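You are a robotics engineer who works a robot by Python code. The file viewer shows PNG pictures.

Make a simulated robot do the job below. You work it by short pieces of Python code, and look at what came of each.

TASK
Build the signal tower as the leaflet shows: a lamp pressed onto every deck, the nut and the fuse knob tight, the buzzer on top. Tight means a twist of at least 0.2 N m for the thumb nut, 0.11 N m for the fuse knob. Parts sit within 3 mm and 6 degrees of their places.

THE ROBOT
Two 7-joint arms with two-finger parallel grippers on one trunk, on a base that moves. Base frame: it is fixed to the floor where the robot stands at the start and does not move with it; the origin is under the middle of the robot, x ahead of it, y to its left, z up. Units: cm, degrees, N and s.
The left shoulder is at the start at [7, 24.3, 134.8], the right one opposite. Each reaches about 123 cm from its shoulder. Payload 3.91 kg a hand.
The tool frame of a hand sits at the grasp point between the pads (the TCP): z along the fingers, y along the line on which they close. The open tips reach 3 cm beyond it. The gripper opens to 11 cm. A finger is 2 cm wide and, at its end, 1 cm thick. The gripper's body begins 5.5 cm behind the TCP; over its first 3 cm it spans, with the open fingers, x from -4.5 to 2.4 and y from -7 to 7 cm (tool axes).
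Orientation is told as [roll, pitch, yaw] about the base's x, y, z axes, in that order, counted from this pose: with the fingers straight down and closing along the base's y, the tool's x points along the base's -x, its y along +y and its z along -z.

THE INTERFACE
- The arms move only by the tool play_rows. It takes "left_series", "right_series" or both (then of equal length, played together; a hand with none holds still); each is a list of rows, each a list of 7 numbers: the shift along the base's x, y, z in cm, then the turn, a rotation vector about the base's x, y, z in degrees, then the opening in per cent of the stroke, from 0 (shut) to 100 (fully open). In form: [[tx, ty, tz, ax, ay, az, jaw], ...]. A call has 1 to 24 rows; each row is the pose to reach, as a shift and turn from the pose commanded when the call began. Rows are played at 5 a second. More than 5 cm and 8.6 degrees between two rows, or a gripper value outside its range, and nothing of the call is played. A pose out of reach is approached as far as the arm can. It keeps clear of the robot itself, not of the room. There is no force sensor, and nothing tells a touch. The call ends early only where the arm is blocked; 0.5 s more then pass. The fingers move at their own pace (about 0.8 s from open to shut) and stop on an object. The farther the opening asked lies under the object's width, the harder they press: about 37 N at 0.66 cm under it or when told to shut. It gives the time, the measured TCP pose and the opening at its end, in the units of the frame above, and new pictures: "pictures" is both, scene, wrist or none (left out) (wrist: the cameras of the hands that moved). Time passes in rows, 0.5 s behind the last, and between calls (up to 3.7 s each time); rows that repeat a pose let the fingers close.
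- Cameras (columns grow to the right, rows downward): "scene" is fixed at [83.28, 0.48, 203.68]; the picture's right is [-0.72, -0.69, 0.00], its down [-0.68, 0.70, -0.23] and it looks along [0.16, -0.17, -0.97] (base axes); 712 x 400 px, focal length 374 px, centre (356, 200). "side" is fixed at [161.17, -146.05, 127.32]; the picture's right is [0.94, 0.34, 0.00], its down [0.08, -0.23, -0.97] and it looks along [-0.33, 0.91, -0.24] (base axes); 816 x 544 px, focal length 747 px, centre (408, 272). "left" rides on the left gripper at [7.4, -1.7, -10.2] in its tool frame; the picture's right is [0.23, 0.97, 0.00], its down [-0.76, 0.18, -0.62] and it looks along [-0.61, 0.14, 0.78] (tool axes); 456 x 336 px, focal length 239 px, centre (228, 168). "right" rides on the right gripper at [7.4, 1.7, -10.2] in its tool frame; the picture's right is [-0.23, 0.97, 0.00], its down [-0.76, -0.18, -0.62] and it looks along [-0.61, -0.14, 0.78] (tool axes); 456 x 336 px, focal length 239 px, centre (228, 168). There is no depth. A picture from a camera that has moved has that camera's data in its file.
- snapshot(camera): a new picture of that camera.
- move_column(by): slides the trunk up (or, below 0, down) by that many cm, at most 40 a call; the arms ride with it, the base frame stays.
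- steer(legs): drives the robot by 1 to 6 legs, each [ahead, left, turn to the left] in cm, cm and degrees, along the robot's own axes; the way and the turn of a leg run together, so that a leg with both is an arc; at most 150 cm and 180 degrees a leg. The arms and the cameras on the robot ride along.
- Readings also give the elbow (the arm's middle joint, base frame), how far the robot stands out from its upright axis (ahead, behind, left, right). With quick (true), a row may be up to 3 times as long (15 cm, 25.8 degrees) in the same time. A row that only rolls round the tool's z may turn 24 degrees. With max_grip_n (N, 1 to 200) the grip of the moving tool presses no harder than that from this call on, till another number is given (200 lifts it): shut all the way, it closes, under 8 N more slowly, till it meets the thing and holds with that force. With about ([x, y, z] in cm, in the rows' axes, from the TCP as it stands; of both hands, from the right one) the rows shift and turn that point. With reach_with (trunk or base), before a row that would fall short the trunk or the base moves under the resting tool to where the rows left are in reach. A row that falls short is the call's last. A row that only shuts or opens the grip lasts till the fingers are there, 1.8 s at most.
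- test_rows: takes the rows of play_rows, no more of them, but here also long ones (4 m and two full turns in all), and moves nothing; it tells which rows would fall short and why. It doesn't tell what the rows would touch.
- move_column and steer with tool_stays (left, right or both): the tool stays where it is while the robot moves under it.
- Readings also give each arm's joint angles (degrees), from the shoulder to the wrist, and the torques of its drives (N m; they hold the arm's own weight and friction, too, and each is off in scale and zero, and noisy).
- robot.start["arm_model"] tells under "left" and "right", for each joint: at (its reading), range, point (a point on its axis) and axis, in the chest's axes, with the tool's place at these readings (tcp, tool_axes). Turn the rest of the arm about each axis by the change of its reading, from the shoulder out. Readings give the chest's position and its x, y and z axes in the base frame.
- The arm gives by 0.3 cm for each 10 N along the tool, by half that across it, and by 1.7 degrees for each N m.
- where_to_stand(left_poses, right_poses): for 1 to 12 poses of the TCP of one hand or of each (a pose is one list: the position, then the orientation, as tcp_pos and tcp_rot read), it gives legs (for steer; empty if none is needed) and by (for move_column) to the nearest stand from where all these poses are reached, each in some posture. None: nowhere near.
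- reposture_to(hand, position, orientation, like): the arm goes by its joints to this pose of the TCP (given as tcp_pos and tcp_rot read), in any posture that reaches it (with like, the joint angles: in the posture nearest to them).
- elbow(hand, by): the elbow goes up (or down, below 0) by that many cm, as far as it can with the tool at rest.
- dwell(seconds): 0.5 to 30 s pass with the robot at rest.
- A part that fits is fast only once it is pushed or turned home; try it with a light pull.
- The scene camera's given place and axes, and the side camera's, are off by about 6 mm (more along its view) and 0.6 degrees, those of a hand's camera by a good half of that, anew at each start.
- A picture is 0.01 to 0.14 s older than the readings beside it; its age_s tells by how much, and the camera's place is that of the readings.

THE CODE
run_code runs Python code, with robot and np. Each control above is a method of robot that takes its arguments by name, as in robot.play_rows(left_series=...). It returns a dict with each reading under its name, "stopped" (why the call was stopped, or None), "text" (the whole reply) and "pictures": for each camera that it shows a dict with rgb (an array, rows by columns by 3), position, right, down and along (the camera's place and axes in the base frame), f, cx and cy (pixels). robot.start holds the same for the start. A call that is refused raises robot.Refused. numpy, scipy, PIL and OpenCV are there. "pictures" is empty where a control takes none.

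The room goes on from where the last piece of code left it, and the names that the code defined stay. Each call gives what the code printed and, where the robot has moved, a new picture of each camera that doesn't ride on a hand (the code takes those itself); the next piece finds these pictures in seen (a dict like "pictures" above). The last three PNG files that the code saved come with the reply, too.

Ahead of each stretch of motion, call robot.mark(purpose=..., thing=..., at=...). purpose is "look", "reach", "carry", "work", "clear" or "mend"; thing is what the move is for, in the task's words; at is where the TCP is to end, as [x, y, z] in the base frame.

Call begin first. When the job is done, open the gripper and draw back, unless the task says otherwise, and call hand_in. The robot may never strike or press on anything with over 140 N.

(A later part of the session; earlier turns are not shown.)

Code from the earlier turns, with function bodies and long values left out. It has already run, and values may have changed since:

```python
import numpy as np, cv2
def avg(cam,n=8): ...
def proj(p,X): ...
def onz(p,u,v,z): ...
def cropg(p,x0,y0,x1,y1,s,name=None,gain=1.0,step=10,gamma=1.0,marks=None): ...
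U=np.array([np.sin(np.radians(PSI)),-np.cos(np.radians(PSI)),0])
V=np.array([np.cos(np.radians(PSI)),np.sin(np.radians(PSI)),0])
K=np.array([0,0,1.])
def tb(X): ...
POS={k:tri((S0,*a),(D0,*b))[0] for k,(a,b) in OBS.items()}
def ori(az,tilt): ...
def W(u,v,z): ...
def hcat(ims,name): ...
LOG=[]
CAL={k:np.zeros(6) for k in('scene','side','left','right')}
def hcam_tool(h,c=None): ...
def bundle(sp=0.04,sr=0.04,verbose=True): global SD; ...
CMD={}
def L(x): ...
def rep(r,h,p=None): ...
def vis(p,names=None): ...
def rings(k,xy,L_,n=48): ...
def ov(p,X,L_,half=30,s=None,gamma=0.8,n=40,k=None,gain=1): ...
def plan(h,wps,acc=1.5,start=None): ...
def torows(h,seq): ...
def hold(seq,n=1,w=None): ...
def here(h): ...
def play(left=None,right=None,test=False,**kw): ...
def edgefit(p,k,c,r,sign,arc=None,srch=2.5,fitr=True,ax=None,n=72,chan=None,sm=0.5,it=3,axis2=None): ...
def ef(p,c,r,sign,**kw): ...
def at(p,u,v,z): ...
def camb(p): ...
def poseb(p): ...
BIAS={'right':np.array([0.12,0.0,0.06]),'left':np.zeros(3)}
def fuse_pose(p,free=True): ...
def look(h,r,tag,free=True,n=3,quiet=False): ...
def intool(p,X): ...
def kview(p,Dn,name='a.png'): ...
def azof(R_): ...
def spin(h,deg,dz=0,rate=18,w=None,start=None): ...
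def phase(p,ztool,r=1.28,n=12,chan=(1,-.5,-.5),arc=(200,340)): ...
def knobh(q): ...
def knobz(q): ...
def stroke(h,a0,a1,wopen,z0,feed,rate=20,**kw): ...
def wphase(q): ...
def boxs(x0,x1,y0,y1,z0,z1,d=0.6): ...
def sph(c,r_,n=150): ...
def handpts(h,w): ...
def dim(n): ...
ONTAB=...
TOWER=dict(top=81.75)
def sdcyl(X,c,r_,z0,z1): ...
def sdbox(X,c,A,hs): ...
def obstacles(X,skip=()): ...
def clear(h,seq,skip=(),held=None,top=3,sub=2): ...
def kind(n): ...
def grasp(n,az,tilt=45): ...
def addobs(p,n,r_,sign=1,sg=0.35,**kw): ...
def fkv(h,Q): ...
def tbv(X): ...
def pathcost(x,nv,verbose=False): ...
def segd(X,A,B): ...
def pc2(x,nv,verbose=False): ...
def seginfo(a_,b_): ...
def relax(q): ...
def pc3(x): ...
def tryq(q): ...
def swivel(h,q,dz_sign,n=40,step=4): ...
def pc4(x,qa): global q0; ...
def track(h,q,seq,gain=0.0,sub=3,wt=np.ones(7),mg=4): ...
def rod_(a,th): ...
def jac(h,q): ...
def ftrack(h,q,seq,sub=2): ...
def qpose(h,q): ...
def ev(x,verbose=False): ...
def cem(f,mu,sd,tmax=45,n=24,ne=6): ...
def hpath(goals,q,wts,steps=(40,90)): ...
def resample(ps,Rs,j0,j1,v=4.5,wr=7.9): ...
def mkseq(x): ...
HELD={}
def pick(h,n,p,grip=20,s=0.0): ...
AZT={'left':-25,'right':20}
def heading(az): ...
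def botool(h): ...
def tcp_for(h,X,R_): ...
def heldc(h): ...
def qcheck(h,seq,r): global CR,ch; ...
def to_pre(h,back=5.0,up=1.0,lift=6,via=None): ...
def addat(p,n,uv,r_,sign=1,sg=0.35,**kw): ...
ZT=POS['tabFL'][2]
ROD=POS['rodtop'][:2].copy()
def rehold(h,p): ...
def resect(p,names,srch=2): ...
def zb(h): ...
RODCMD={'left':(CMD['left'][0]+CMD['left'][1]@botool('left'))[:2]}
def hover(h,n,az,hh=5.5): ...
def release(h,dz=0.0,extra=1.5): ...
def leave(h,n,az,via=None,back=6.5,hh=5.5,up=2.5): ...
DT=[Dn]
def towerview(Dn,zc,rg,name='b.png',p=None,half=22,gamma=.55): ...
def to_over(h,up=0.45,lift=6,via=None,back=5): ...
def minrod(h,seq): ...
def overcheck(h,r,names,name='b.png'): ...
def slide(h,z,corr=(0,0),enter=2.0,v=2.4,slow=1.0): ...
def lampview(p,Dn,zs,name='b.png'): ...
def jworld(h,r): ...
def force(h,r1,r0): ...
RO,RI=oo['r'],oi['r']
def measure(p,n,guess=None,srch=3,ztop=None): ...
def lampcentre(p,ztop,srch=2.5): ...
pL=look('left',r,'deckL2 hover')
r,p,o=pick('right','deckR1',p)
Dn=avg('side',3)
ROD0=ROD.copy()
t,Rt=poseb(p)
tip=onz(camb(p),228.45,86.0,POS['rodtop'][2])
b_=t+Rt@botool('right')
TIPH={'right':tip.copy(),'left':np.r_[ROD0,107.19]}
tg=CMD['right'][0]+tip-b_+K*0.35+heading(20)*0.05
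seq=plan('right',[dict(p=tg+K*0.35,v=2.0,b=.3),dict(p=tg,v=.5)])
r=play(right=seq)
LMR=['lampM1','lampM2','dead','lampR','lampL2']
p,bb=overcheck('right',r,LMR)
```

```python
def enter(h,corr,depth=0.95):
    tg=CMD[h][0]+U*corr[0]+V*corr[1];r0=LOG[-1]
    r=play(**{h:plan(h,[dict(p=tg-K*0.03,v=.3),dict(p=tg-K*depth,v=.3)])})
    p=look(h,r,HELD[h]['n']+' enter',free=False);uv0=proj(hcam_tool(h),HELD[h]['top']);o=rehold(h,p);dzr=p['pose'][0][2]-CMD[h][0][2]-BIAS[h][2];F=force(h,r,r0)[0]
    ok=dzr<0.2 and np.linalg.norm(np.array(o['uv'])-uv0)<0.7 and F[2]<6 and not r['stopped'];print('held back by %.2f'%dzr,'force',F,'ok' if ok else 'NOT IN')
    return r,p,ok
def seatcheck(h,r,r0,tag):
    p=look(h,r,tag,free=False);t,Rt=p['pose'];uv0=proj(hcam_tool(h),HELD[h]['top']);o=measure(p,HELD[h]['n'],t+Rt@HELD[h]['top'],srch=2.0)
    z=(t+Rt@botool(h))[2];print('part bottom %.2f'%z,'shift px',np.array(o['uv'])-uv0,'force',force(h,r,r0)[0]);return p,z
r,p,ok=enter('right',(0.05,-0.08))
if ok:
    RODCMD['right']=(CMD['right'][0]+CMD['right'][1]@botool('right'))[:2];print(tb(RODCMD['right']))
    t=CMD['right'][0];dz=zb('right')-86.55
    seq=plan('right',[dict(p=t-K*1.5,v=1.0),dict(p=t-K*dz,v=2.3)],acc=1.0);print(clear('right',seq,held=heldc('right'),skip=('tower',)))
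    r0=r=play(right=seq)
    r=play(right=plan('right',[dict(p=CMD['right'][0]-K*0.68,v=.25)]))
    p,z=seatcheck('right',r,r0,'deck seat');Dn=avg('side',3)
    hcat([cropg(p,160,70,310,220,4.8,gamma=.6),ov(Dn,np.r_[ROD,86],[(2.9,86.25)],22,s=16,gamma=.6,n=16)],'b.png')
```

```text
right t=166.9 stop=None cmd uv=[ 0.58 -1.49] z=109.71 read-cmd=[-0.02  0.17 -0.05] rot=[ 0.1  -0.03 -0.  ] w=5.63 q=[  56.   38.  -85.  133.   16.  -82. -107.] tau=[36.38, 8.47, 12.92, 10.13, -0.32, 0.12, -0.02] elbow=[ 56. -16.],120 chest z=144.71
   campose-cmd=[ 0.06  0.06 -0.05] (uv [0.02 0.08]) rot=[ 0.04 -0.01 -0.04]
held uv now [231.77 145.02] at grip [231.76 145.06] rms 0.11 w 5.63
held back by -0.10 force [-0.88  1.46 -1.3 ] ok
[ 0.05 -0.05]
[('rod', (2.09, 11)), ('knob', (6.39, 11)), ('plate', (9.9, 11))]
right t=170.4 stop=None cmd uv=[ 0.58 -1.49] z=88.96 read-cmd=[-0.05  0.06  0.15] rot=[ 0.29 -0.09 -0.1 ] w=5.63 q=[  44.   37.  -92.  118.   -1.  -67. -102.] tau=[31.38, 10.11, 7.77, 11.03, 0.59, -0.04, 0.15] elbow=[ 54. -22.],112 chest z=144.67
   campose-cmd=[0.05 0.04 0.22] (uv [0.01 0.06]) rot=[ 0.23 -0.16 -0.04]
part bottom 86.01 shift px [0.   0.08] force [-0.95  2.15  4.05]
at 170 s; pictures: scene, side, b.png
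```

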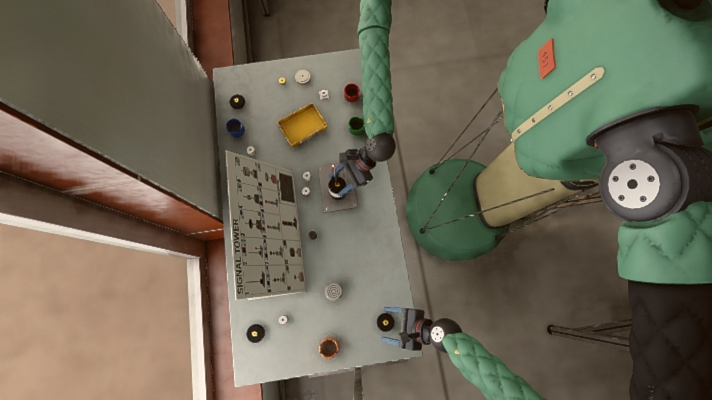

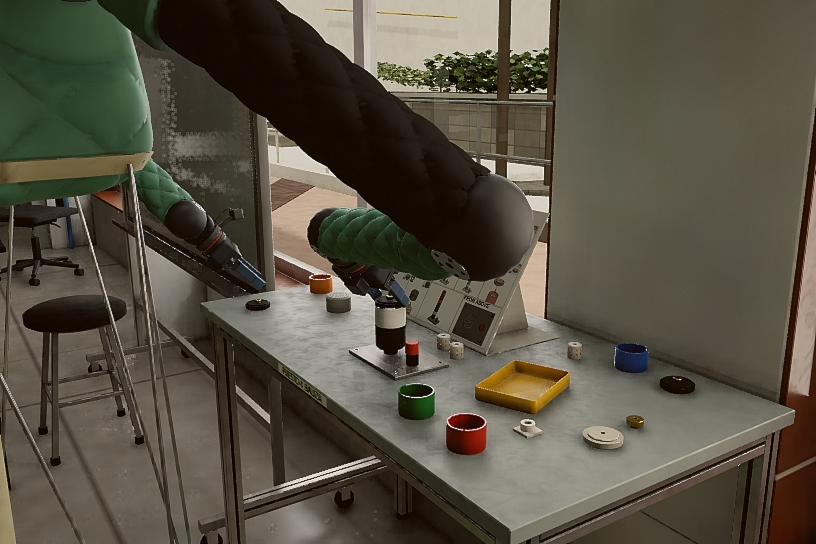

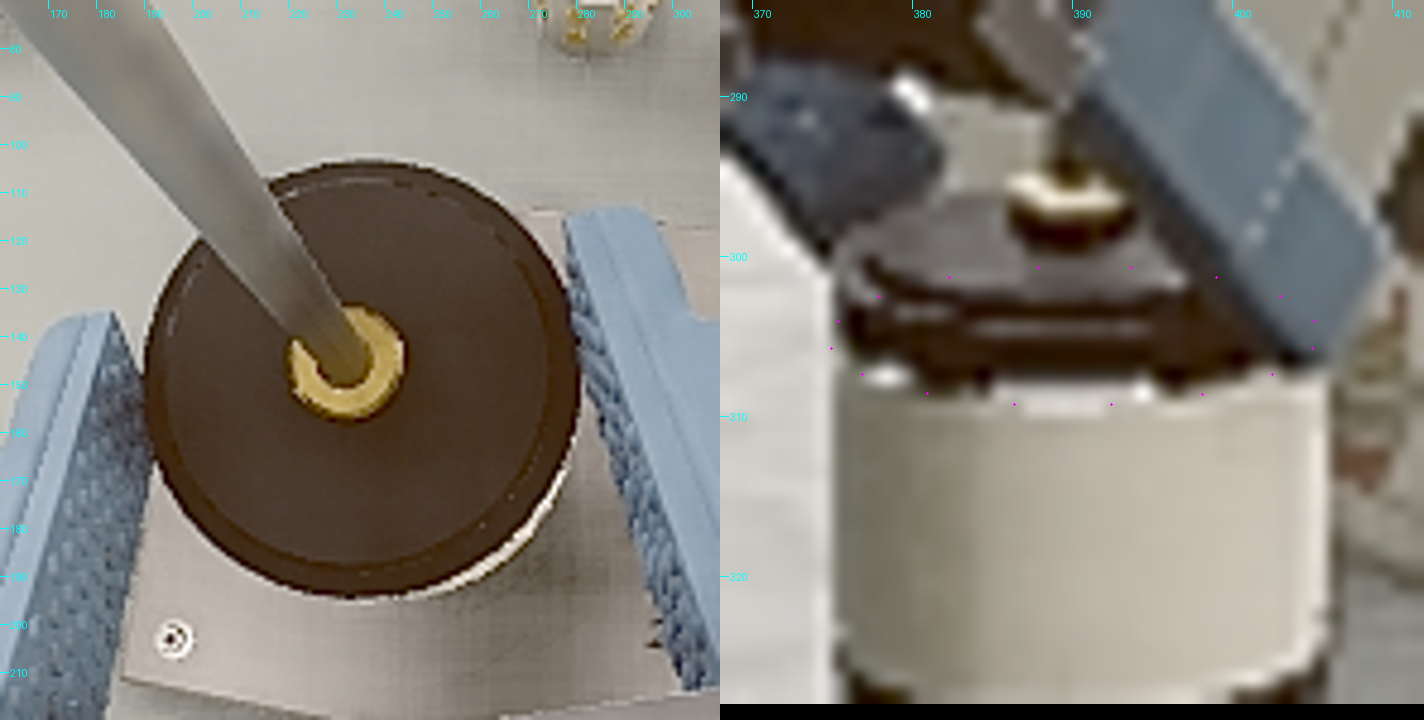

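```python
t,Rt=CMD['right'];r=play(right=[(t+K*0.1,Rt,7.4/.11)]);HELD.pop('right');TOWER['top']=87.2
seq,g=leave('right','lampR',10,via=[dict(p=W(17,4,90),b=8)]);print(clear('right',seq),qcheck('right',seq,r))
robot.mark(purpose='reach',thing='lamp',at=L(g))
r=play(right=seq);p=look('right',r,'lampR hover');Dn=avg('side',4);DT.append(Dn)
towerview(Dn,85,[(2.9,86.25),(.7,86.25-.27+1.91)],p=p,name='b.png',gamma=.7)
```

```text
[('tower', (0.86, 0)), ('rod', (2.53, 0)), ('lampR', (3.48, 13))] 14 rows end q [  55.   39.  -89.   83.   18.  -39. -110.] margin [109.  60.  54.  20. 145.  47.  62.] |J6|min 39 dq 6 elbow [ 55. -17. 120.]
right t=174.3 stop=None cmd uv=[20.08 27.52] z=84.83 read-cmd=[-0.01 -0.04  0.02] rot=[-0.14  0.39  0.18] w=4.47 q=[  55.   39.  -89.   86.   17.  -40. -109.] tau=[45.23, 11.61, 15.28, 6.72, -0.11, 0.11, 0.01] elbow=[ 56. -17.],120 chest z=144.69
   campose-cmd=[ 0.14 -0.03 -0.03] (uv [0.13 0.06]) rot=[-0.12  0.35  0.26]
at 174 s; pictures: scene, side, b.png
```

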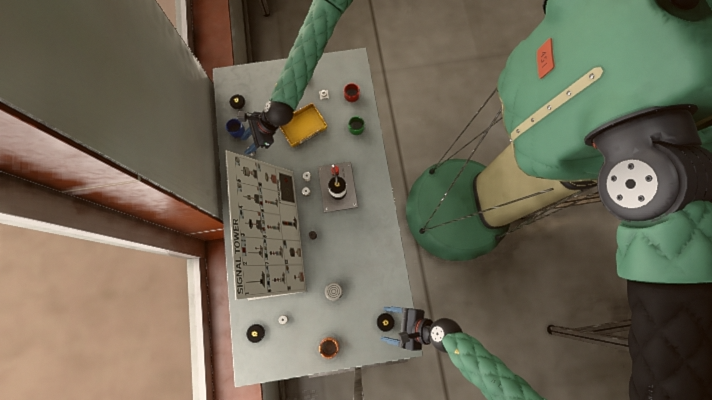

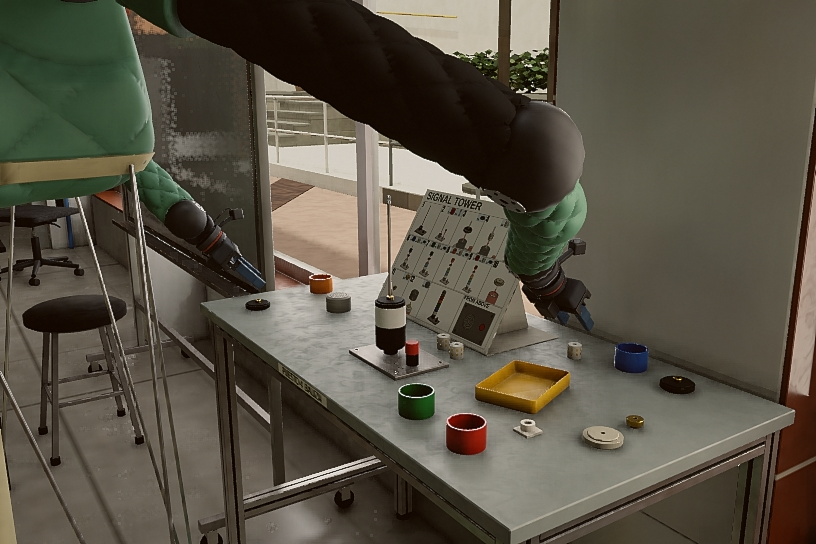

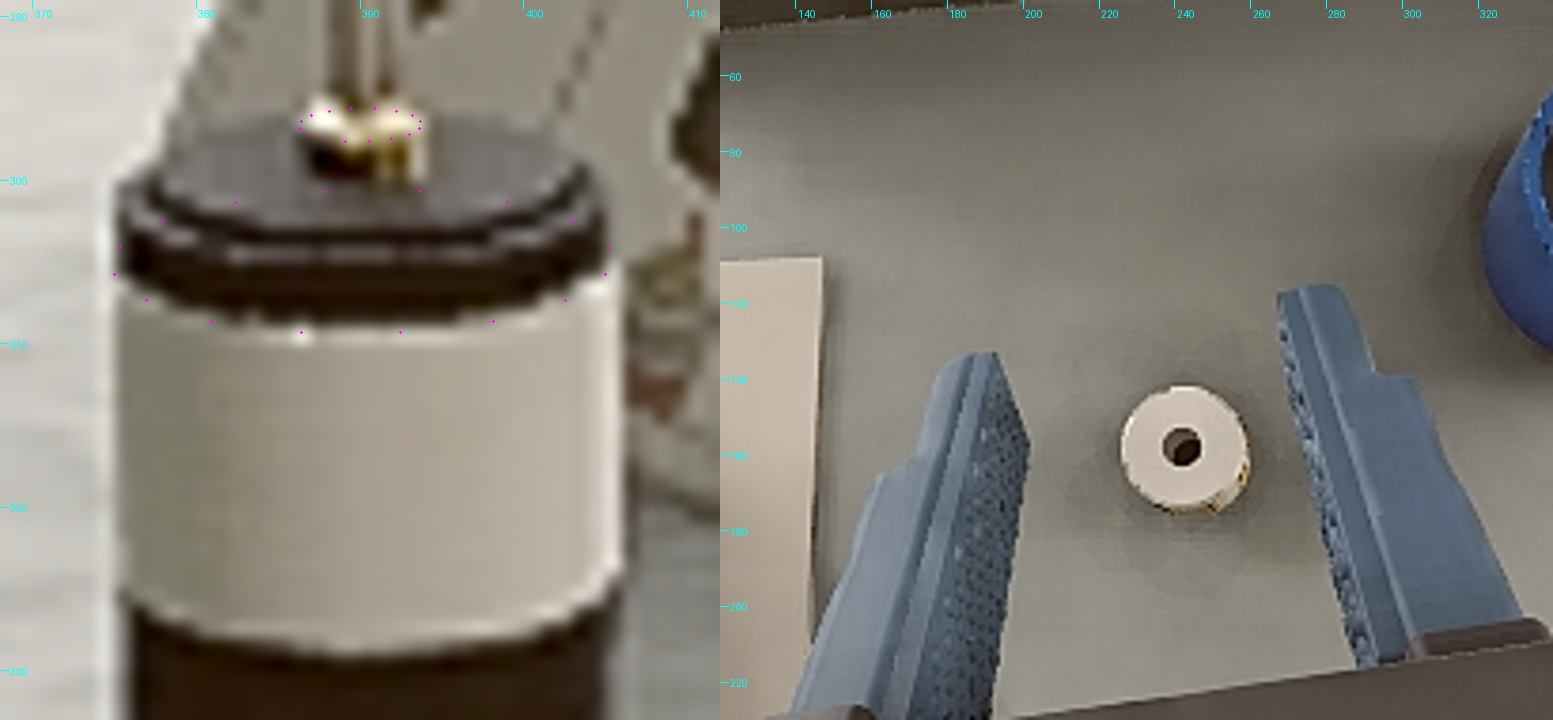

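```python
r,p,o=pick('right','lampR',p,grip=30)
seq=to_over('right',up=0.55,lift=4,via=[dict(p=W(19,9,99),b=10)]);print(clear('right',seq[3:],held=heldc('right'),skip=('rod',)),'rod',minrod('right',seq),qcheck('right',seq,r))
robot.mark(purpose='carry',thing='lamp',at=L(tcp_for('right',np.r_[ROD,87.25],ori(20,45))))
r=play(right=seq);p,bb=overcheck('right',r,LMR);print('offset to tip',tb(TIPH['right'])-tb(bb))
```

```text
seen lampR [19.94 28.97] map [19.94 28.99] r 0.41 rms 0.10
[('leaflet', (4.13, 0)), ('tray', (4.15, 4)), ('blue', (4.56, 2))]
right t=176.8 stop=None cmd uv=[20.1  27.53] z=79.33 read-cmd=[-0.06 -0.   -0.11] rot=[-0.19 -0.14  0.09] w=2.43 q=[  52.   37.  -89.   80.   13.  -37. -107.] tau=[43.84, 11.67, 13.68, 7.52, 0.13, 0.26, -0.16] elbow=[ 54. -17.],117 chest z=144.69
   campose-cmd=[ 0.22 -0.02  0.02] (uv [0.19 0.11]) rot=[-0.18 -0.14  0.19]
in tool [ 0.52 -0.    1.53] rel corner (fwd,left,up) [0.04 0.01 2.11] uv [230.74 144.69] rms 0.12
[('table', (3.94, 0)), ('leaflet', (4.04, 0)), ('blue', (6.3, 0))] rod 1.41 18 rows end q [  60.   39.  -87.  133.   19.  -80. -105.] margin [109.  59.  57.   6. 144.  33.  63.] |J6|min 36 dq 7 elbow [ 55. -15. 123.]
right t=180.9 stop=None cmd uv=[ 0.55 -1.41] z=111.05 read-cmd=[-0.09  0.1  -0.05] rot=[-0.26  0.16 -0.03] w=2.43 q=[  60.   38.  -87.  134.   19.  -82. -105.] tau=[36.44, 7.67, 12.56, 8.15, -0.23, 0.25, -0.16] elbow=[ 55. -15.],122 chest z=144.77
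   campose-cmd=[0.13 0.13 0.02] (uv [0.02 0.18]) rot=[-0.33  0.1   0.13]
held uv now [230.79 144.71] at grip [230.74 144.69] rms 0.13 w 2.43
resect 4 [ 0.01  0.05  0.07  0.02  0.   -0.02] [ 0.1 -0.   0.   0.2 -0.3 -0.1  0.1 -0.2]
bottom by pose [0.08 0.02] by landmarks [0.06 0.07] 107.75 side px [389.15 189.07] rod [388.96 195.48]
offset to tip [ 0.   -0.04]
at 181 s; pictures: scene, side, b.png
```

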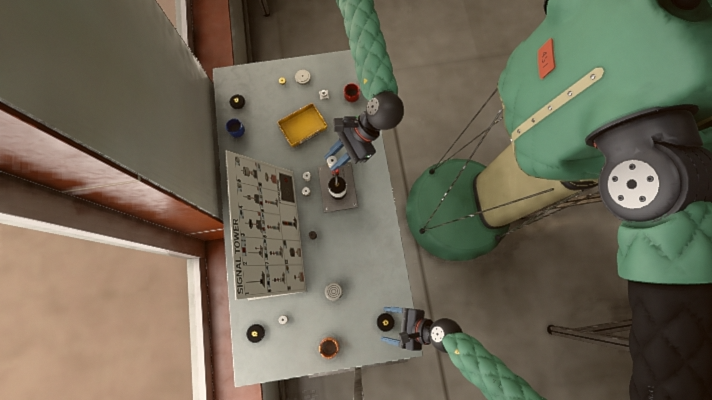

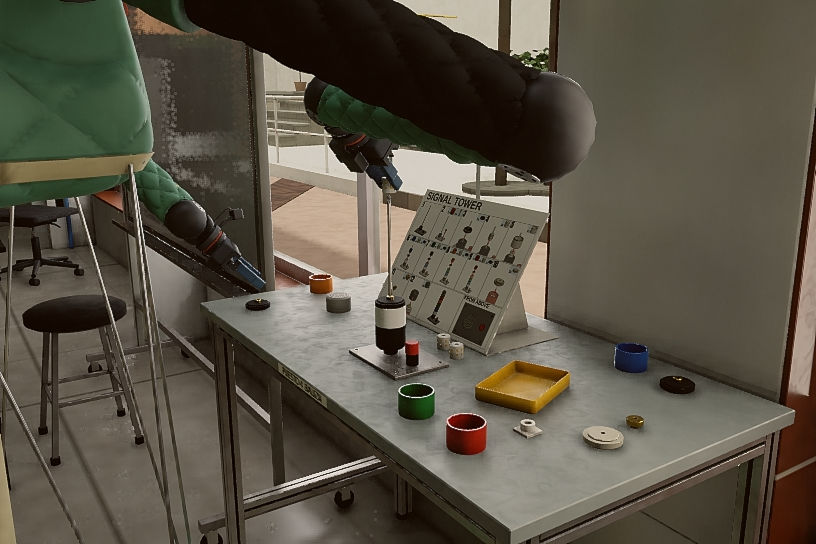

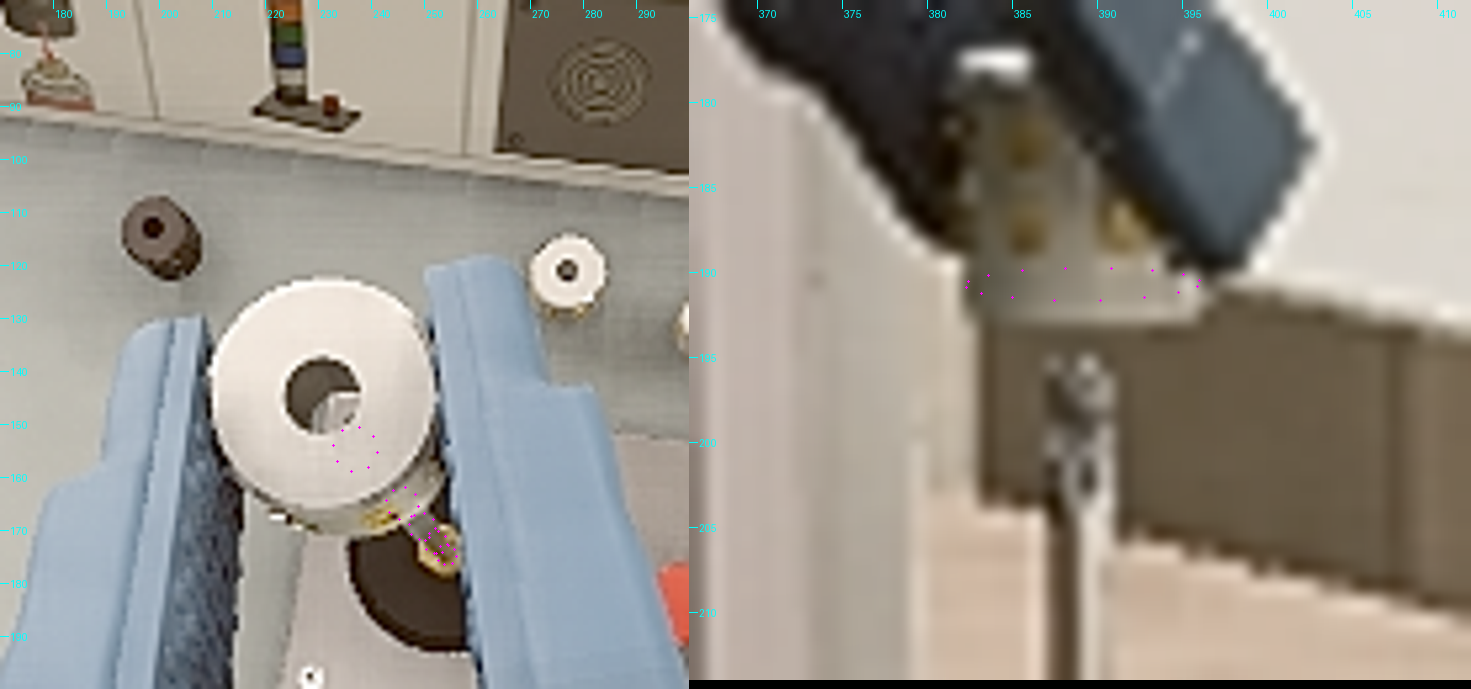

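```python
def lampfit(h,seat,corr=(0,0)):
    hd=heading(AZT[h]);t=CMD[h][0]+U*corr[0]+V*corr[1];dz=zb(h)-seat;TS=t-K*dz
    w=([dict(p=t-K*0.1,v=.3)] if np.hypot(*corr)>0.03 else [])+[dict(p=t-K*2.0,v=.6)]
    if dz>4.5: w+=[dict(p=TS+K*1.3,v=2.4)]
    w+=[dict(p=TS,v=.45,b=.2),dict(p=TS-K*0.85+hd*0.1,v=.3)]
    r1=play(**{h:hold(plan(h,w,acc=1.0),1)})
    if r1['stopped']: return r1,None,TS
    p1=look(h,r1,'lamp press',free=False);D1_=avg('side',3);z1=(p1['pose'][0]+p1['pose'][1]@botool(h))[2]
    robot.mark(purpose='work',thing='lamp',at=L(TS))
    r2=play(**{h:plan(h,[dict(p=TS+K*(z1-seat+0.6),v=.55)])});p2=look(h,r2,'lamp pull',free=False);D2_=avg('side',3);z2=(p2['pose'][0]+p2['pose'][1]@botool(h))[2]
    print('lamp bottom pressed %.2f pulled %.2f'%(z1,z2),'press force',force(h,r1,r2)[0])
    a=[cropg(q,175,90,295,210,3,gamma=.6,step=20) for q in(p1,p2)];b=[ov(q,np.r_[ROD,seat],[(2.85,seat-.3)],20,s=9,gamma=.6,n=12) for q in(D1_,D2_)]
    hcat(a+b,'b.png');return r2,p2,TS+K*(z1-seat)
r,p,TS=lampfit('right',87.27)
```

```text
right t=184.7 stop=None cmd uv=[ 0.52 -1.32] z=89.75 read-cmd=[-0.11 -0.2   0.97] rot=[ 0.65 -0.28 -0.07] w=2.43 q=[  48.   37.  -94.  119.   -0.  -68. -100.] tau=[21.71, 13.47, -0.74, 2.06, 2.76, -0.35, -0.03] elbow=[ 54. -20.],114 chest z=144.69
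   campose-cmd=[ 0.07 -0.05  1.  ] (uv [ 0.08 -0.  ]) rot=[ 0.62 -0.25  0.12]
right t=185.7 stop=None cmd uv=[ 0.55 -1.41] z=91.30 read-cmd=[-0.09 -0.01 -0.05] rot=[-0.14 -0.11 -0.04] w=2.43 q=[  49.   37.  -95.  120.    1.  -68. -101.] tau=[35.82, 10.77, 11.31, 12.27, -0.49, -0.02, -0.19] elbow=[ 54. -19.],114 chest z=144.81
   campose-cmd=[0.17 0.04 0.04] (uv [0.11 0.14]) rot=[-0.17 -0.15  0.16]
lamp bottom pressed 87.37 pulled 87.91 press force [ 2.54 -1.68 28.41]
at 186 s; pictures: scene, side, b.png
```

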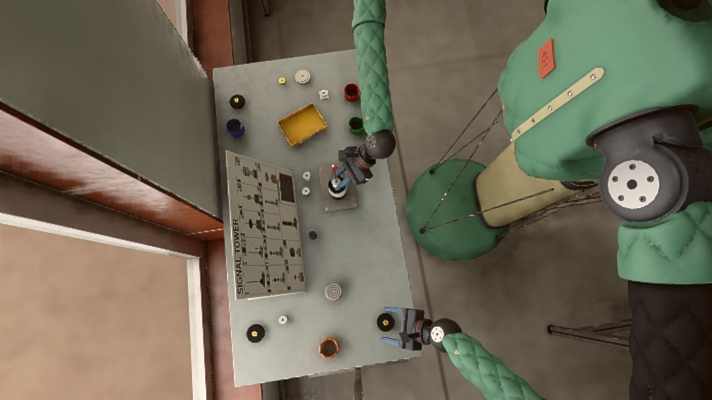

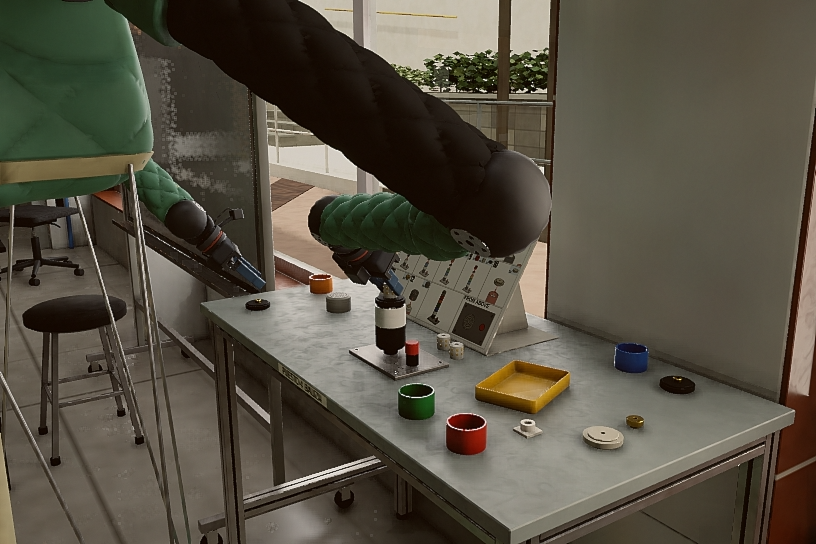

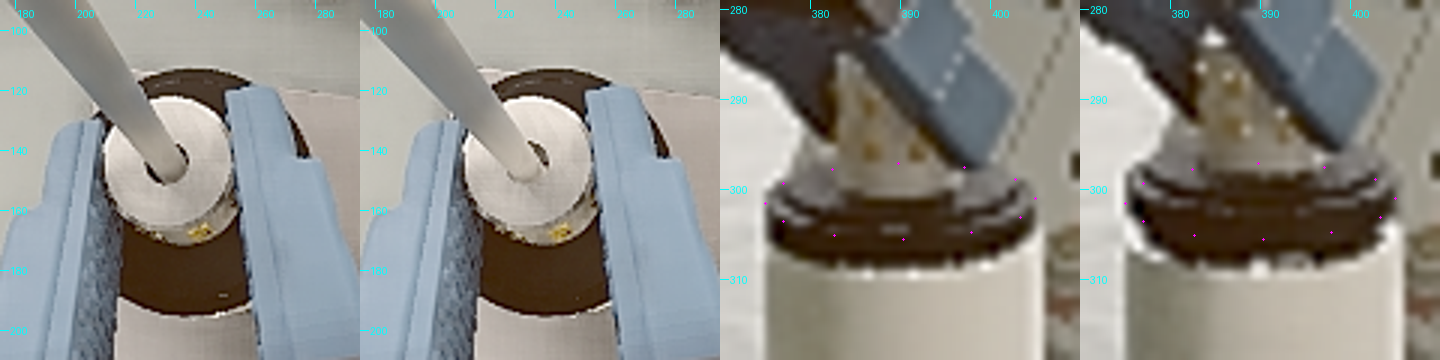

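```python
def lampdone(h,TS):
    seq=plan(h,[dict(p=TS-K*0.2,v=.3)]);r=play(**{h:hold(hold(seq,1),1,w=4.2)});HELD.pop(h);return r
r=lampdone('right',TS)
seq,g=leave('right','blue',5,back=5.5,via=[dict(p=W(18,2,91),b=8)]);print(clear('right',seq),qcheck('right',seq,r))
robot.mark(purpose='reach',thing='blue lens',at=L(g))
r=play(right=seq);p=look('right',r,'blue hover');Dn=avg('side',4);DT.append(Dn)
towerview(Dn,86.5,[(2.9,86.25),(1.27,87.37+2.66)],p=p,name='b.png',gamma=.7);o=measure(p,'blue');print(tb(o['c']),tb(POS['blue']),o['rms'],o['n'])
```

```text
[('tower', (0.68, 0)), ('rod', (1.74, 0)), ('blue', (2.63, 15))] 16 rows end q [  59.   40.  -94.   75.   23.  -33. -109.] margin [109.  61.  52.  19. 140.  47.  62.] |J6|min 33 dq 6 elbow [ 56. -16. 123.]
right t=190.8 stop=None cmd uv=[29.46 32.42] z=85.03 read-cmd=[-0.01 -0.01 -0.03] rot=[-0.05  0.11 -0.03] w=7.62 q=[  59.   41.  -93.   78.   22.  -35. -109.] tau=[48.64, 11.79, 14.26, 5.39, -0.04, 0.23, -0.11] elbow=[ 58. -17.],122 chest z=144.87
   campose-cmd=[ 0.05 -0.04 -0.1 ] (uv [ 0.06 -0.  ]) rot=[-0.19  0.16 -0.02]
[29.44 33.98] [29.44 33.91] 0.1084740244506043 68
at 191 s; pictures: scene, side, b.png
```

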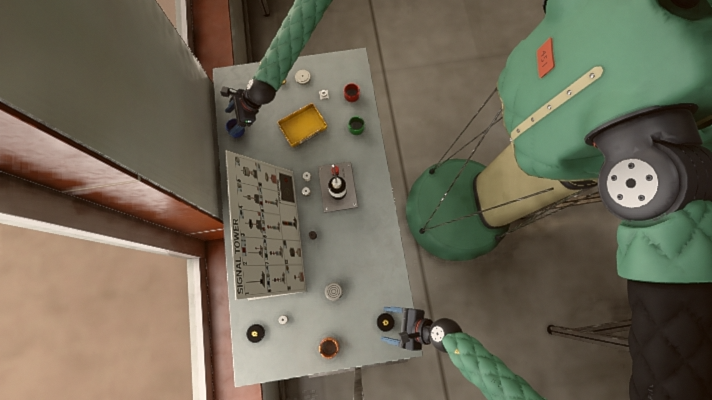

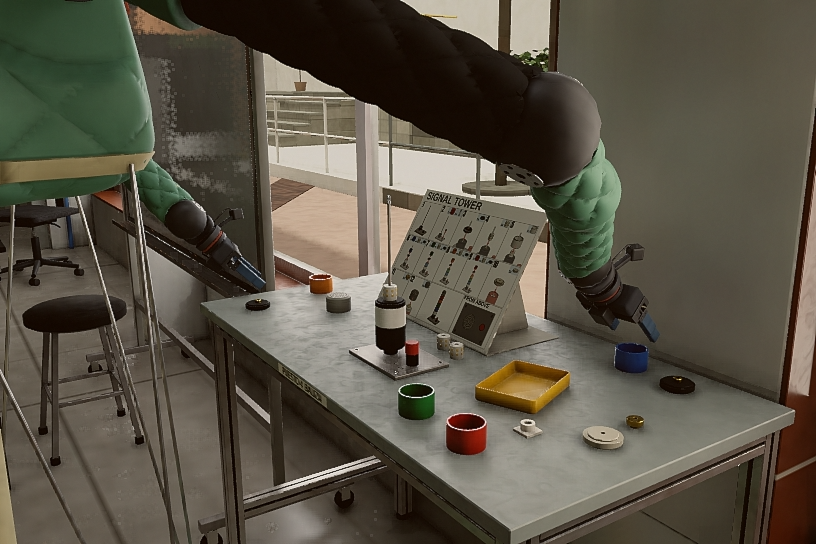

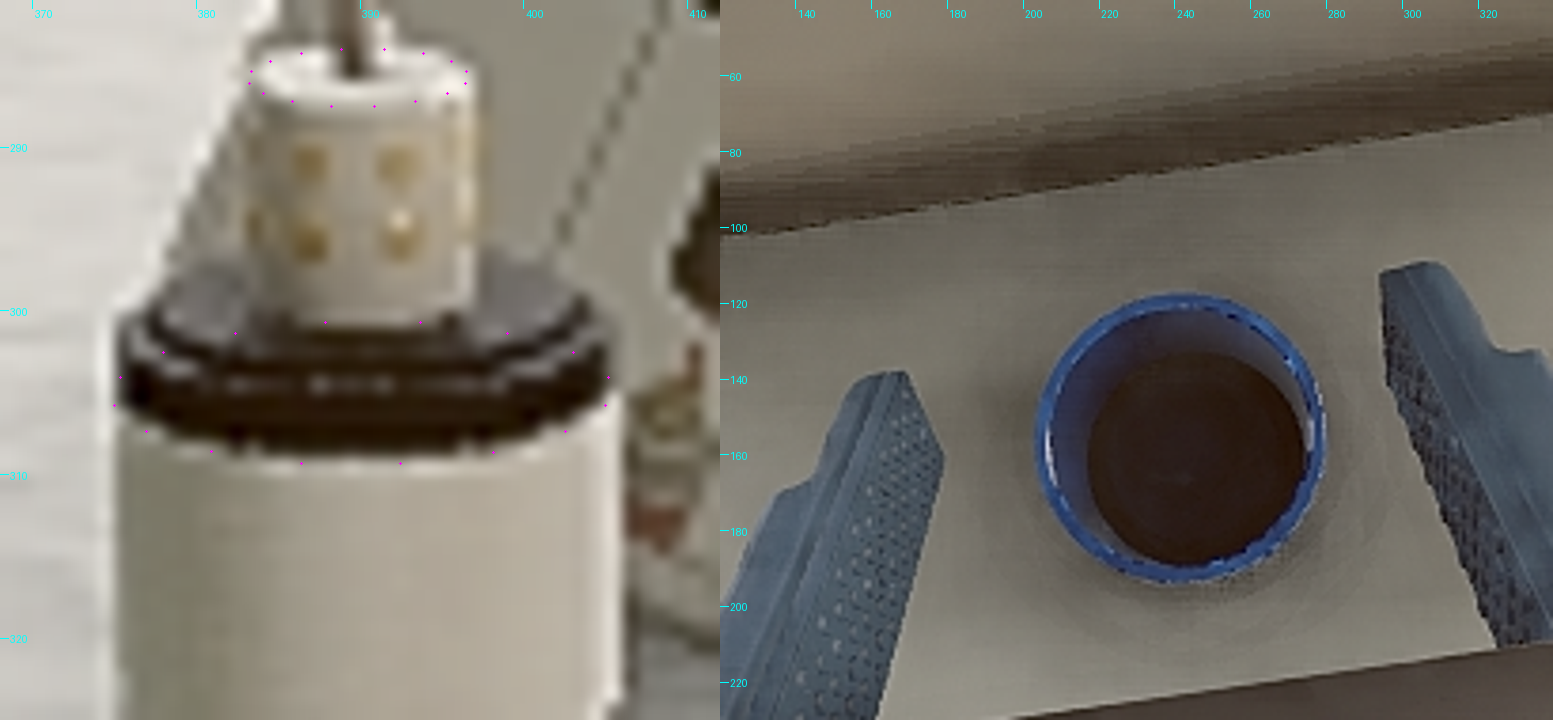

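```python
def lensdown(h,seat,lift=5,via=None):
    n=HELD[h]['n'];seq=to_over(h,up=1.0,lift=lift,via=via);print(clear(h,seq[3:],held=heldc(h),skip=('rod',)),'rod',minrod(h,seq),qcheck(h,seq,LOG[-1]))
    robot.mark(purpose='carry',thing=n+' lens',at=L(tcp_for(h,np.r_[ROD,seat],ori(AZT[h],45))))
    r=play(**{h:seq})
    if r['stopped']: return r,None,None
    p=look(h,r,n+' over');o=rehold(h,p)
    if np.linalg.norm(np.array(o['uv'])-HELD[h]['uv'])>1.5: print('lens shifted');return r,p,None
    t=CMD[h][0];dz=zb(h)-(seat+0.6)
    r=play(**{h:plan(h,[dict(p=t-K*max(dz-2,dz*.5),v=3.2),dict(p=t-K*dz,v=1.0)],acc=1.0)})
    p=look(h,r,n+' low');o=rehold(h,p);t,Rt=p['pose'];b_=t+Rt@botool(h);Dn=avg('side',3);zl=seat+.31+2.66
    ol=lampcentre(p,zl);print('lens bottom',tb(b_),round(b_[2],2),'lamp centre',tb(ol['c']),'r %.2f rms %.2f'%(ol['r'],ol['rms']))
    hcat([ov(p,o['c'],[(RO,o['c'][2]),(RI,b_[2]),(1.26,zl)],70,n=36,s=5.1,gamma=.6),ov(Dn,np.r_[ROD,seat+.5],[(2.9,b_[2]-.1)],22,s=16,gamma=.6,n=16)],'a.png')
    return r,p,tb(ol['c'])-tb(b_)
r,p,o=pick('right','blue',p,grip=20)
r,p,off=lensdown('right',87.06,via=[dict(p=W(22,10,99),b=10)]);print(off)
```

```text
seen blue [29.44 33.98] map [29.44 33.91] r 2.90 rms 0.11
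[('deckR2', (3.07, 4)), ('wall', (5.74, 4)), ('tray', (5.86, 4))]
right t=193.5 stop=None cmd uv=[29.5  32.54] z=79.53 read-cmd=[ 0.02  0.13 -0.04] rot=[-0.08  0.05 -0.  ] w=5.67 q=[  56.   38.  -92.   72.   18.  -31. -107.] tau=[48.96, 14.01, 13.24, 6.76, -0.13, 0.25, 0.02] elbow=[ 55. -17.],119 chest z=144.86
   campose-cmd=[ 0.1  -0.06 -0.06] (uv [0.12 0.01]) rot=[-0.12 -0.07  0.1 ]
in tool [1.15 0.01 0.87] rel corner (fwd,left,up) [ 0.02 -0.    3.03] uv [228.36 141.68] rms 0.09
[('table', (3.93, 0)), ('deckR2', (5.43, 0)), ('wall', (5.44, 0))] rod 1.75 20 rows end q [  64.   39.  -90.  133.   20.  -79. -102.] margin [106.  61.  54.   6. 142.  33.  63.] |J6|min 30 dq 8 elbow [ 55. -14. 126.]
right t=198.5 stop=None cmd uv=[ 0.53 -1.4 ] z=111.70 read-cmd=[ 0.06  0.01 -0.08] rot=[-0.06 -0.2  -0.11] w=5.66 q=[  64.   38.  -91.  134.   19.  -81. -102.] tau=[38.58, 7.76, 12.89, 8.55, -0.29, 0.28, -0.3] elbow=[ 55. -13.],126 chest z=144.82
   campose-cmd=[ 0.11  0.   -0.09] (uv [0.09 0.07]) rot=[-0.16 -0.22 -0.05]
held uv now [228.41 141.64] at grip [228.36 141.68] rms 0.21 w 5.66
right t=201.1 stop=None cmd uv=[ 0.53 -1.4 ] z=91.19 read-cmd=[ 0.1  -0.1  -0.01] rot=[-0.06 -0.2  -0.11] w=5.66 q=[ 51.  37. -98. 119.   1. -68. -98.] tau=[37.34, 9.03, 12.51, 11.85, -0.25, 0.07, -0.38] elbow=[ 54. -18.],116 chest z=144.82
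   campose-cmd=[ 0.09 -0.11  0.11] (uv [ 0.13 -0.03]) rot=[-0.15 -0.22  0.02]
held uv now [228.35 141.65] at grip [228.36 141.68] rms 0.13 w 5.66
lens bottom [ 0.18 -0.02] 87.66 lamp centre [0.14 0.04] r 1.27 rms 0.63
[-0.04  0.06]
at 201 s; pictures: scene, side, a.png
```

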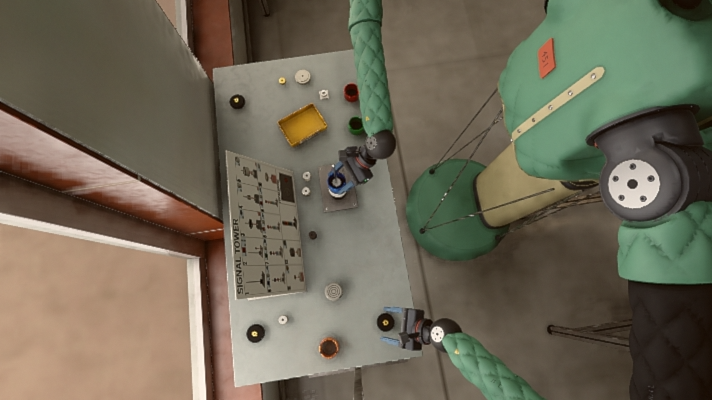

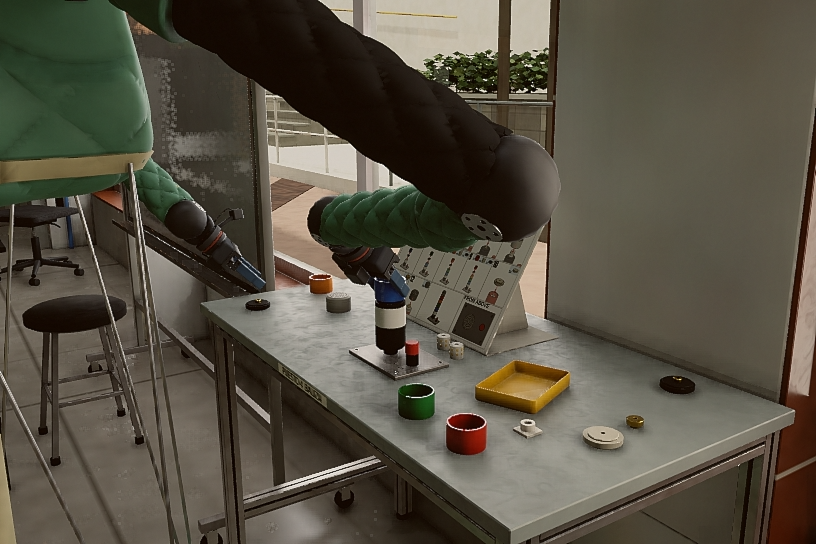

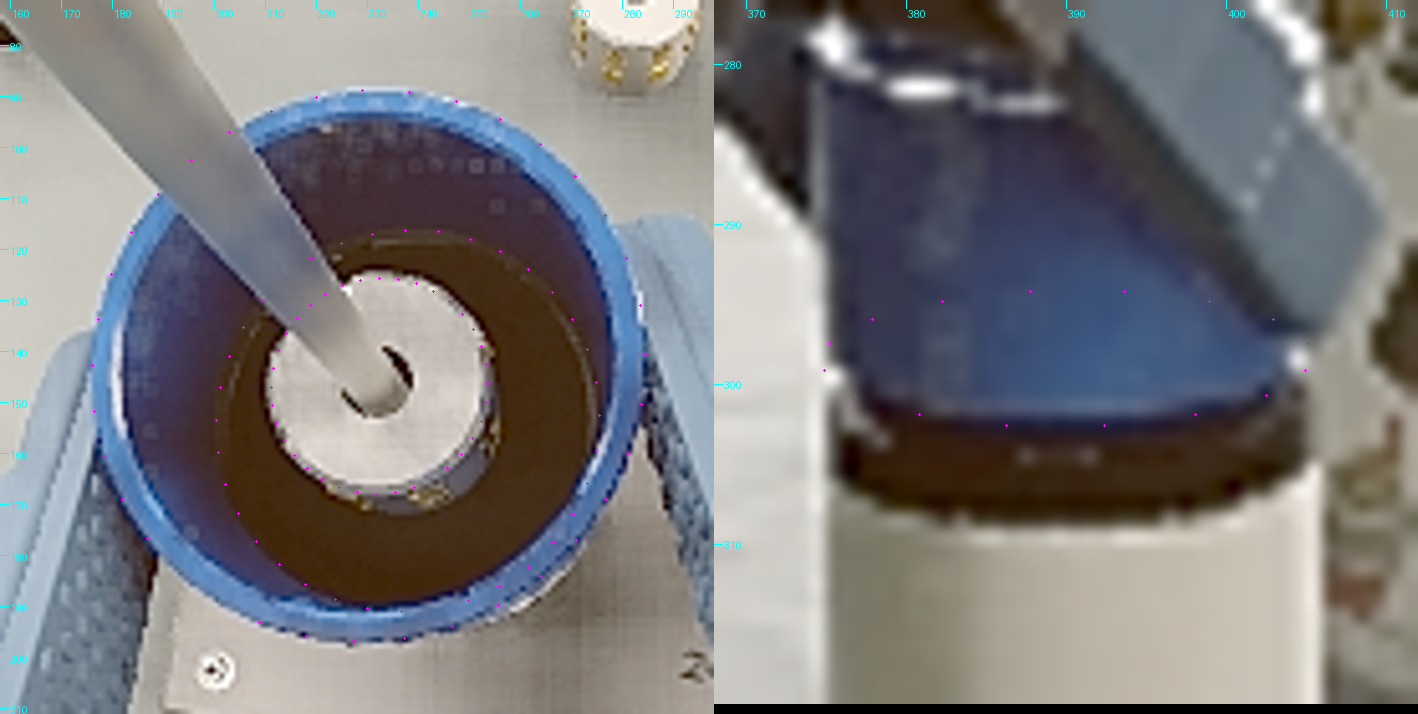

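```python
def lensseat(h,seat,off):
    r0=LOG[-1];t=CMD[h][0]+U*off[0]+V*off[1];dz=zb(h)-(seat-0.3)
    r=play(**{h:plan(h,[dict(p=t-K*0.1,v=.3),dict(p=t-K*dz,v=.3)])});p,z=seatcheck(h,r,r0,HELD[h]['n']+' seat')
    ok=abs(z-seat)<0.15 and not r['stopped'];print('seated' if ok else 'NOT SEATED')
    if ok:
        robot.mark(purpose='clear',thing=HELD[h]['n']+' lens',at=L(CMD[h][0]-heading(AZT[h])*6.5+K*2.5))
        t,Rt=CMD[h];r=play(**{h:[(t+K*0.25,Rt,0.),(t+K*0.3,Rt,7.5/.11)]});HELD.pop(h);TOWER['top']=seat+3.8
    return r,ok
r,ok=lensseat('right',87.06,(-0.04,0.05))
if ok:
    seq,g=leave('right','lampM1',60,via=[dict(p=W(13,-3,92),R=ori(45,45),w=5.5,b=6)]);c=clear('right',seq,top=5);print(c,clear('right',seq[4:]),qcheck('right',seq,r))
    assert clear('right',seq[4:])[0][1][0]>1.2
    robot.mark(purpose='reach',thing='lamp',at=L(g))
    r=play(right=seq);pR=look('right',r,'lampM1 hover');Dn=avg('side',4);DT.append(Dn)
    towerview(Dn,88,[(2.9,86.95),(2.9,86.95+3.8)],p=pR,name='b.png',gamma=.7)
```

```text
right t=202.2 stop=None cmd uv=[ 0.49 -1.35] z=90.29 read-cmd=[-0.01  0.    0.28] rot=[-0.08 -0.27 -0.08] w=5.66 q=[ 51.  36. -98. 119.   1. -68. -98.] tau=[32.24, 7.66, 7.4, 9.82, 0.72, 0.41, 0.07] elbow=[ 54. -18.],116 chest z=144.93
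   campose-cmd=[0.04 0.01 0.39] (uv [0.03 0.03]) rot=[-0.06 -0.26  0.01]
part bottom 87.05 shift px [ 0.01 -0.03] force [3.04 0.69 9.27]
seated
[('tower', (0.95, 0)), ('rod', (2.32, 0)), ('lampM1', (3.48, 11)), ('leaflet', (4.58, 11)), ('lampM2', (5.17, 11))] [('tower', (-0.12, 0)), ('rod', (2.36, 0)), ('lampM1', (3.48, 7))] 12 rows end q [  72.   39. -120.   98.   21.  -11. -128.] margin [ 96.  60.  26.  18. 142.  45.  44.] |J6|min 11 dq 11 elbow [ 56. -13. 130.]
Traceback (most recent call last):
  File "code87", line 13, in <module>
    assert clear('right',seq[4:])[0][1][0]>1.2
           ^^^^^^^^^^^^^^^^^^^^^^^^^^^^^^^^^^^
AssertionError
at 203 s; pictures: scene, side
```

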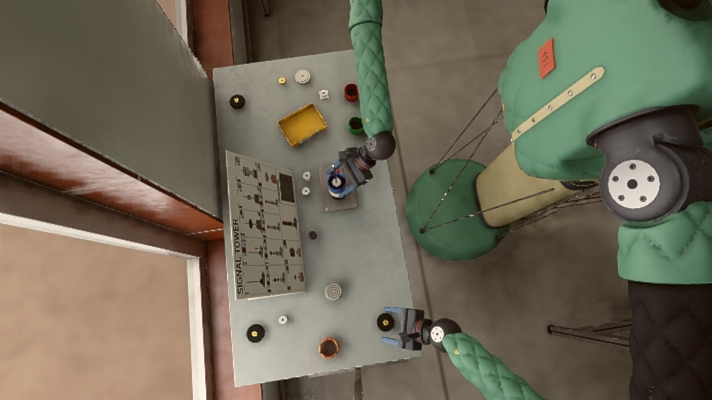

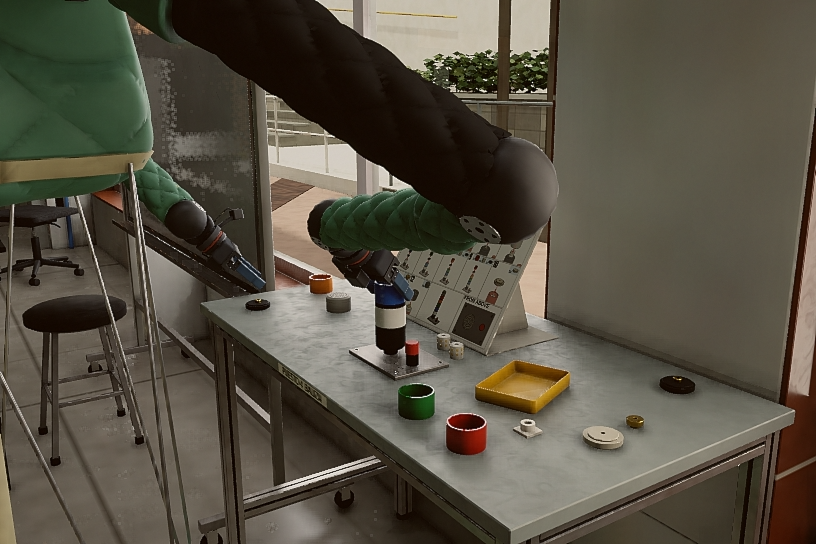

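```python
r=LOG[-1]
print(r['text'])
for az in (30,40,45,50,55,60,70):
    seq,g=leave('right','lampM1',az,via=[dict(p=W(13,-3,92),R=ori(min(az,45),45),w=5.5,b=6)])
    print(az,qcheck('right',seq,r),clear('right',seq,skip=('tower','rod')))
    g,R_=grasp('lampM1',az)
    print('   grasp',clear('right',[(g,R_,(2.5+1.6)/.11)],skip=('lampM1','table')))
```

```text
time_s: 203.0
left_tcp_pos: [69.0, -0.72, 84.48]
left_tcp_rot: [0.0, 44.8, -142.3]
left_width: 7.71
left_joint angles: [21.0, 79.2, -77.2, 117.6, -21.1, -28.8, -86.6]
left_joint torques: [18.36, 33.1, 5.03, 6.66, -0.58, -0.71, -0.14]
left_elbow: [21.61, -11.77, 132.44]
right_tcp_pos: [110.91, -21.11, 90.59]
right_tcp_rot: [0.4, 44.9, -107.0]
right_width: 7.48
right_joint angles: [51.1, 36.5, -98.3, 118.8, 0.9, -68.1, -97.7]
right_joint torques: [36.47, 8.15, 10.98, 13.52, -0.17, 0.04, -0.06]
right_elbow: [142.96, -67.07, 116.15]
right joints allow a turn about the tool's z of: [240.0, -120.0]
trunk travel left (down, up): [-89.3, 4.7]
robot x, y, heading: [74.89, -68.32, 52.7]
stands out: [63.4, 27.0, 85.6, 61.4]
chest position: [75.18, -67.33, 144.91]
chest axes: [[0.6058, 0.7956, -0.0062], [-0.7956, 0.6058, -0.0027], [0.0016, 0.0065, 1.0]]
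30 10 rows end q [  56.   41. -101.  104.    6.  -40. -106.] margin [112.  60.  45.  19. 156.  46.  65.] |J6|min 40 dq 10 elbow [ 57. -18. 121.] [('lampM1', (3.48, 9)), ('lampM2', (4.15, 9)), ('knob', (4.7, 9))]
   grasp [('knob', (0.86, 0)), ('lampM2', (1.22, 0)), ('plate', (1.98, 0))]
40 11 rows end q [  60.   42. -105.  102.   10.  -31. -113.] margin [108.  60.  41.  18. 152.  45.  58.] |J6|min 31 dq 12 elbow [ 57. -17. 123.] [('lampM1', (3.48, 10)), ('lampM2', (4.49, 10)), ('leaflet', (4.97, 10))]
   grasp [('knob', (0.64, 0)), ('lampM2', (1.61, 0)), ('plate', (1.75, 0))]
45 11 rows end q [  62.   42. -108.  102.   13.  -26. -117.] margin [105.  60.  38.  19. 150.  46.  54.] |J6|min 26 dq 12 elbow [ 57. -17. 125.] [('lampM1', (3.48, 10)), ('lampM2', (4.68, 10)), ('leaflet', (4.86, 10))]
   grasp [('knob', (0.66, 0)), ('plate', (1.63, 0)), ('lampM2', (1.86, 0))]
50 11 rows end q [  65.   41. -111.  101.   15.  -21. -121.] margin [103.  60.  35.  19. 147.  46.  51.] |J6|min 21 dq 12 elbow [ 57. -16. 126.] [('lampM1', (3.48, 10)), ('leaflet', (4.77, 10)), ('lampM2', (4.87, 10))]
   grasp [('knob', (1.0, 0)), ('plate', (1.53, 0)), ('leaflet', (2.11, 0))]
55 12 rows end q [  68.   41. -115.   99.   18.  -16. -125.] margin [ 99.  60.  31.  18. 144.  45.  47.] |J6|min 16 dq 11 elbow [ 57. -14. 128.] [('lampM1', (3.48, 11)), ('leaflet', (4.71, 11)), ('lampM2', (5.03, 11))]
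   grasp [('plate', (1.45, 0)), ('knob', (1.62, 0)), ('leaflet', (2.05, 0))]
60 12 rows end q [  72.   39. -120.   98.   21.  -11. -128.] margin [ 96.  60.  26.  18. 142.  45.  44.] |J6|min 11 dq 11 elbow [ 56. -13. 130.] [('lampM1', (3.48, 11)), ('leaflet', (4.58, 11)), ('lampM2', (5.17, 11))]
   grasp [('plate', (1.36, 0)), ('leaflet', (1.97, 0)), ('prop', (2.03, 0))]
70 12 rows end q [  79.   36. -130.   95.   24.   -1. -132.] margin [ 88.  59.  16.  18. 139.  45.  40.] |J6|min 1 dq 11 elbow [ 53. -10. 134.] [('lampM1', (3.48, 11)), ('leaflet', (4.37, 11)), ('lampM2', (5.45, 11))]
   grasp [('plate', (1.24, 0)), ('leaflet', (1.82, 0)), ('prop', (1.91, 0))]
at 203 s; pictures: none, as the robot has not moved
```

```python
seq,g=leave('right','lampM1',52,via=[dict(p=W(13,-3,92),R=ori(42,45),w=5.5,b=6)])
c=clear('right',seq);print(c,qcheck('right',seq,LOG[-1]))
assert c[0][1][0]>0.8
robot.mark(purpose='reach',thing='lamp',at=L(g))
r=play(right=seq)
if not r['stopped']:
    pR=look('right',r,'lampM1 hover')
    pL=look('left',r,'deckL2 hover')
    oR=measure(pR,'lampM1');oL=measure(pL,'deckL2')
    print(tb(oR['c']),tb(POS['lampM1']),oR['rms'],tb(oL['c']),tb(POS['deckL2']),oL['rms'])
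    Dn=avg('side',3)
    hcat([cropg(pR,0,0,456,336,1.5,gamma=.8,step=50),cropg(pL,0,0,456,336,1.5,gamma=.8,step=50)],'a.png')
    hcat([cropg(Dn,340,170,440,400,4,gamma=.8,step=20)],'b.png')
```

```text
[('tower', (0.95, 0)), ('rod', (2.35, 0)), ('lampM1', (3.48, 10))] 11 rows end q [  66.   41. -113.  100.   16.  -19. -122.] margin [101.  60.  33.  18. 146.  45.  49.] |J6|min 19 dq 12 elbow [ 57. -15. 127.]
right t=205.8 stop=None cmd uv=[8.56 9.24] z=84.83 read-cmd=[ 0.01  0.01 -0.09] rot=[ 0.08  0.09 -0.03] w=4.48 q=[  66.   42. -113.  102.   15.  -21. -122.] tau=[42.47, 9.08, 14.53, 5.51, 0.23, 0.25, 0.13] elbow=[ 58. -15.],126 chest z=144.78
   campose-cmd=[ 0.17 -0.17 -0.04] (uv [ 0.24 -0.04]) rot=[-0.08 -0.04  0.  ]
left t=205.8 stop=None cmd uv=[-45.2 -10.7] z=84.50 read-cmd=[ 0.02  0.07 -0.05] rot=[-0.18  0.24  0.1 ] w=7.71 q=[ 21.  79. -77. 118. -21. -29. -86.] tau=[20.62, 32.67, 4.33, 7.57, -0.52, -0.63, 0.07] elbow=[-76. -48.],132 chest z=144.78
   campose-cmd=[-0.13  0.15 -0.06] (uv [-0.19  0.04]) rot=[-0.07  0.33 -0.  ]
[ 7.52 10.19] [ 7.55 10.19] 0.21389443973640718 [-44.9   -9.45] [-44.84  -9.34] 0.12396180875811214
at 206 s; pictures: scene, side, a.png, b.png
```

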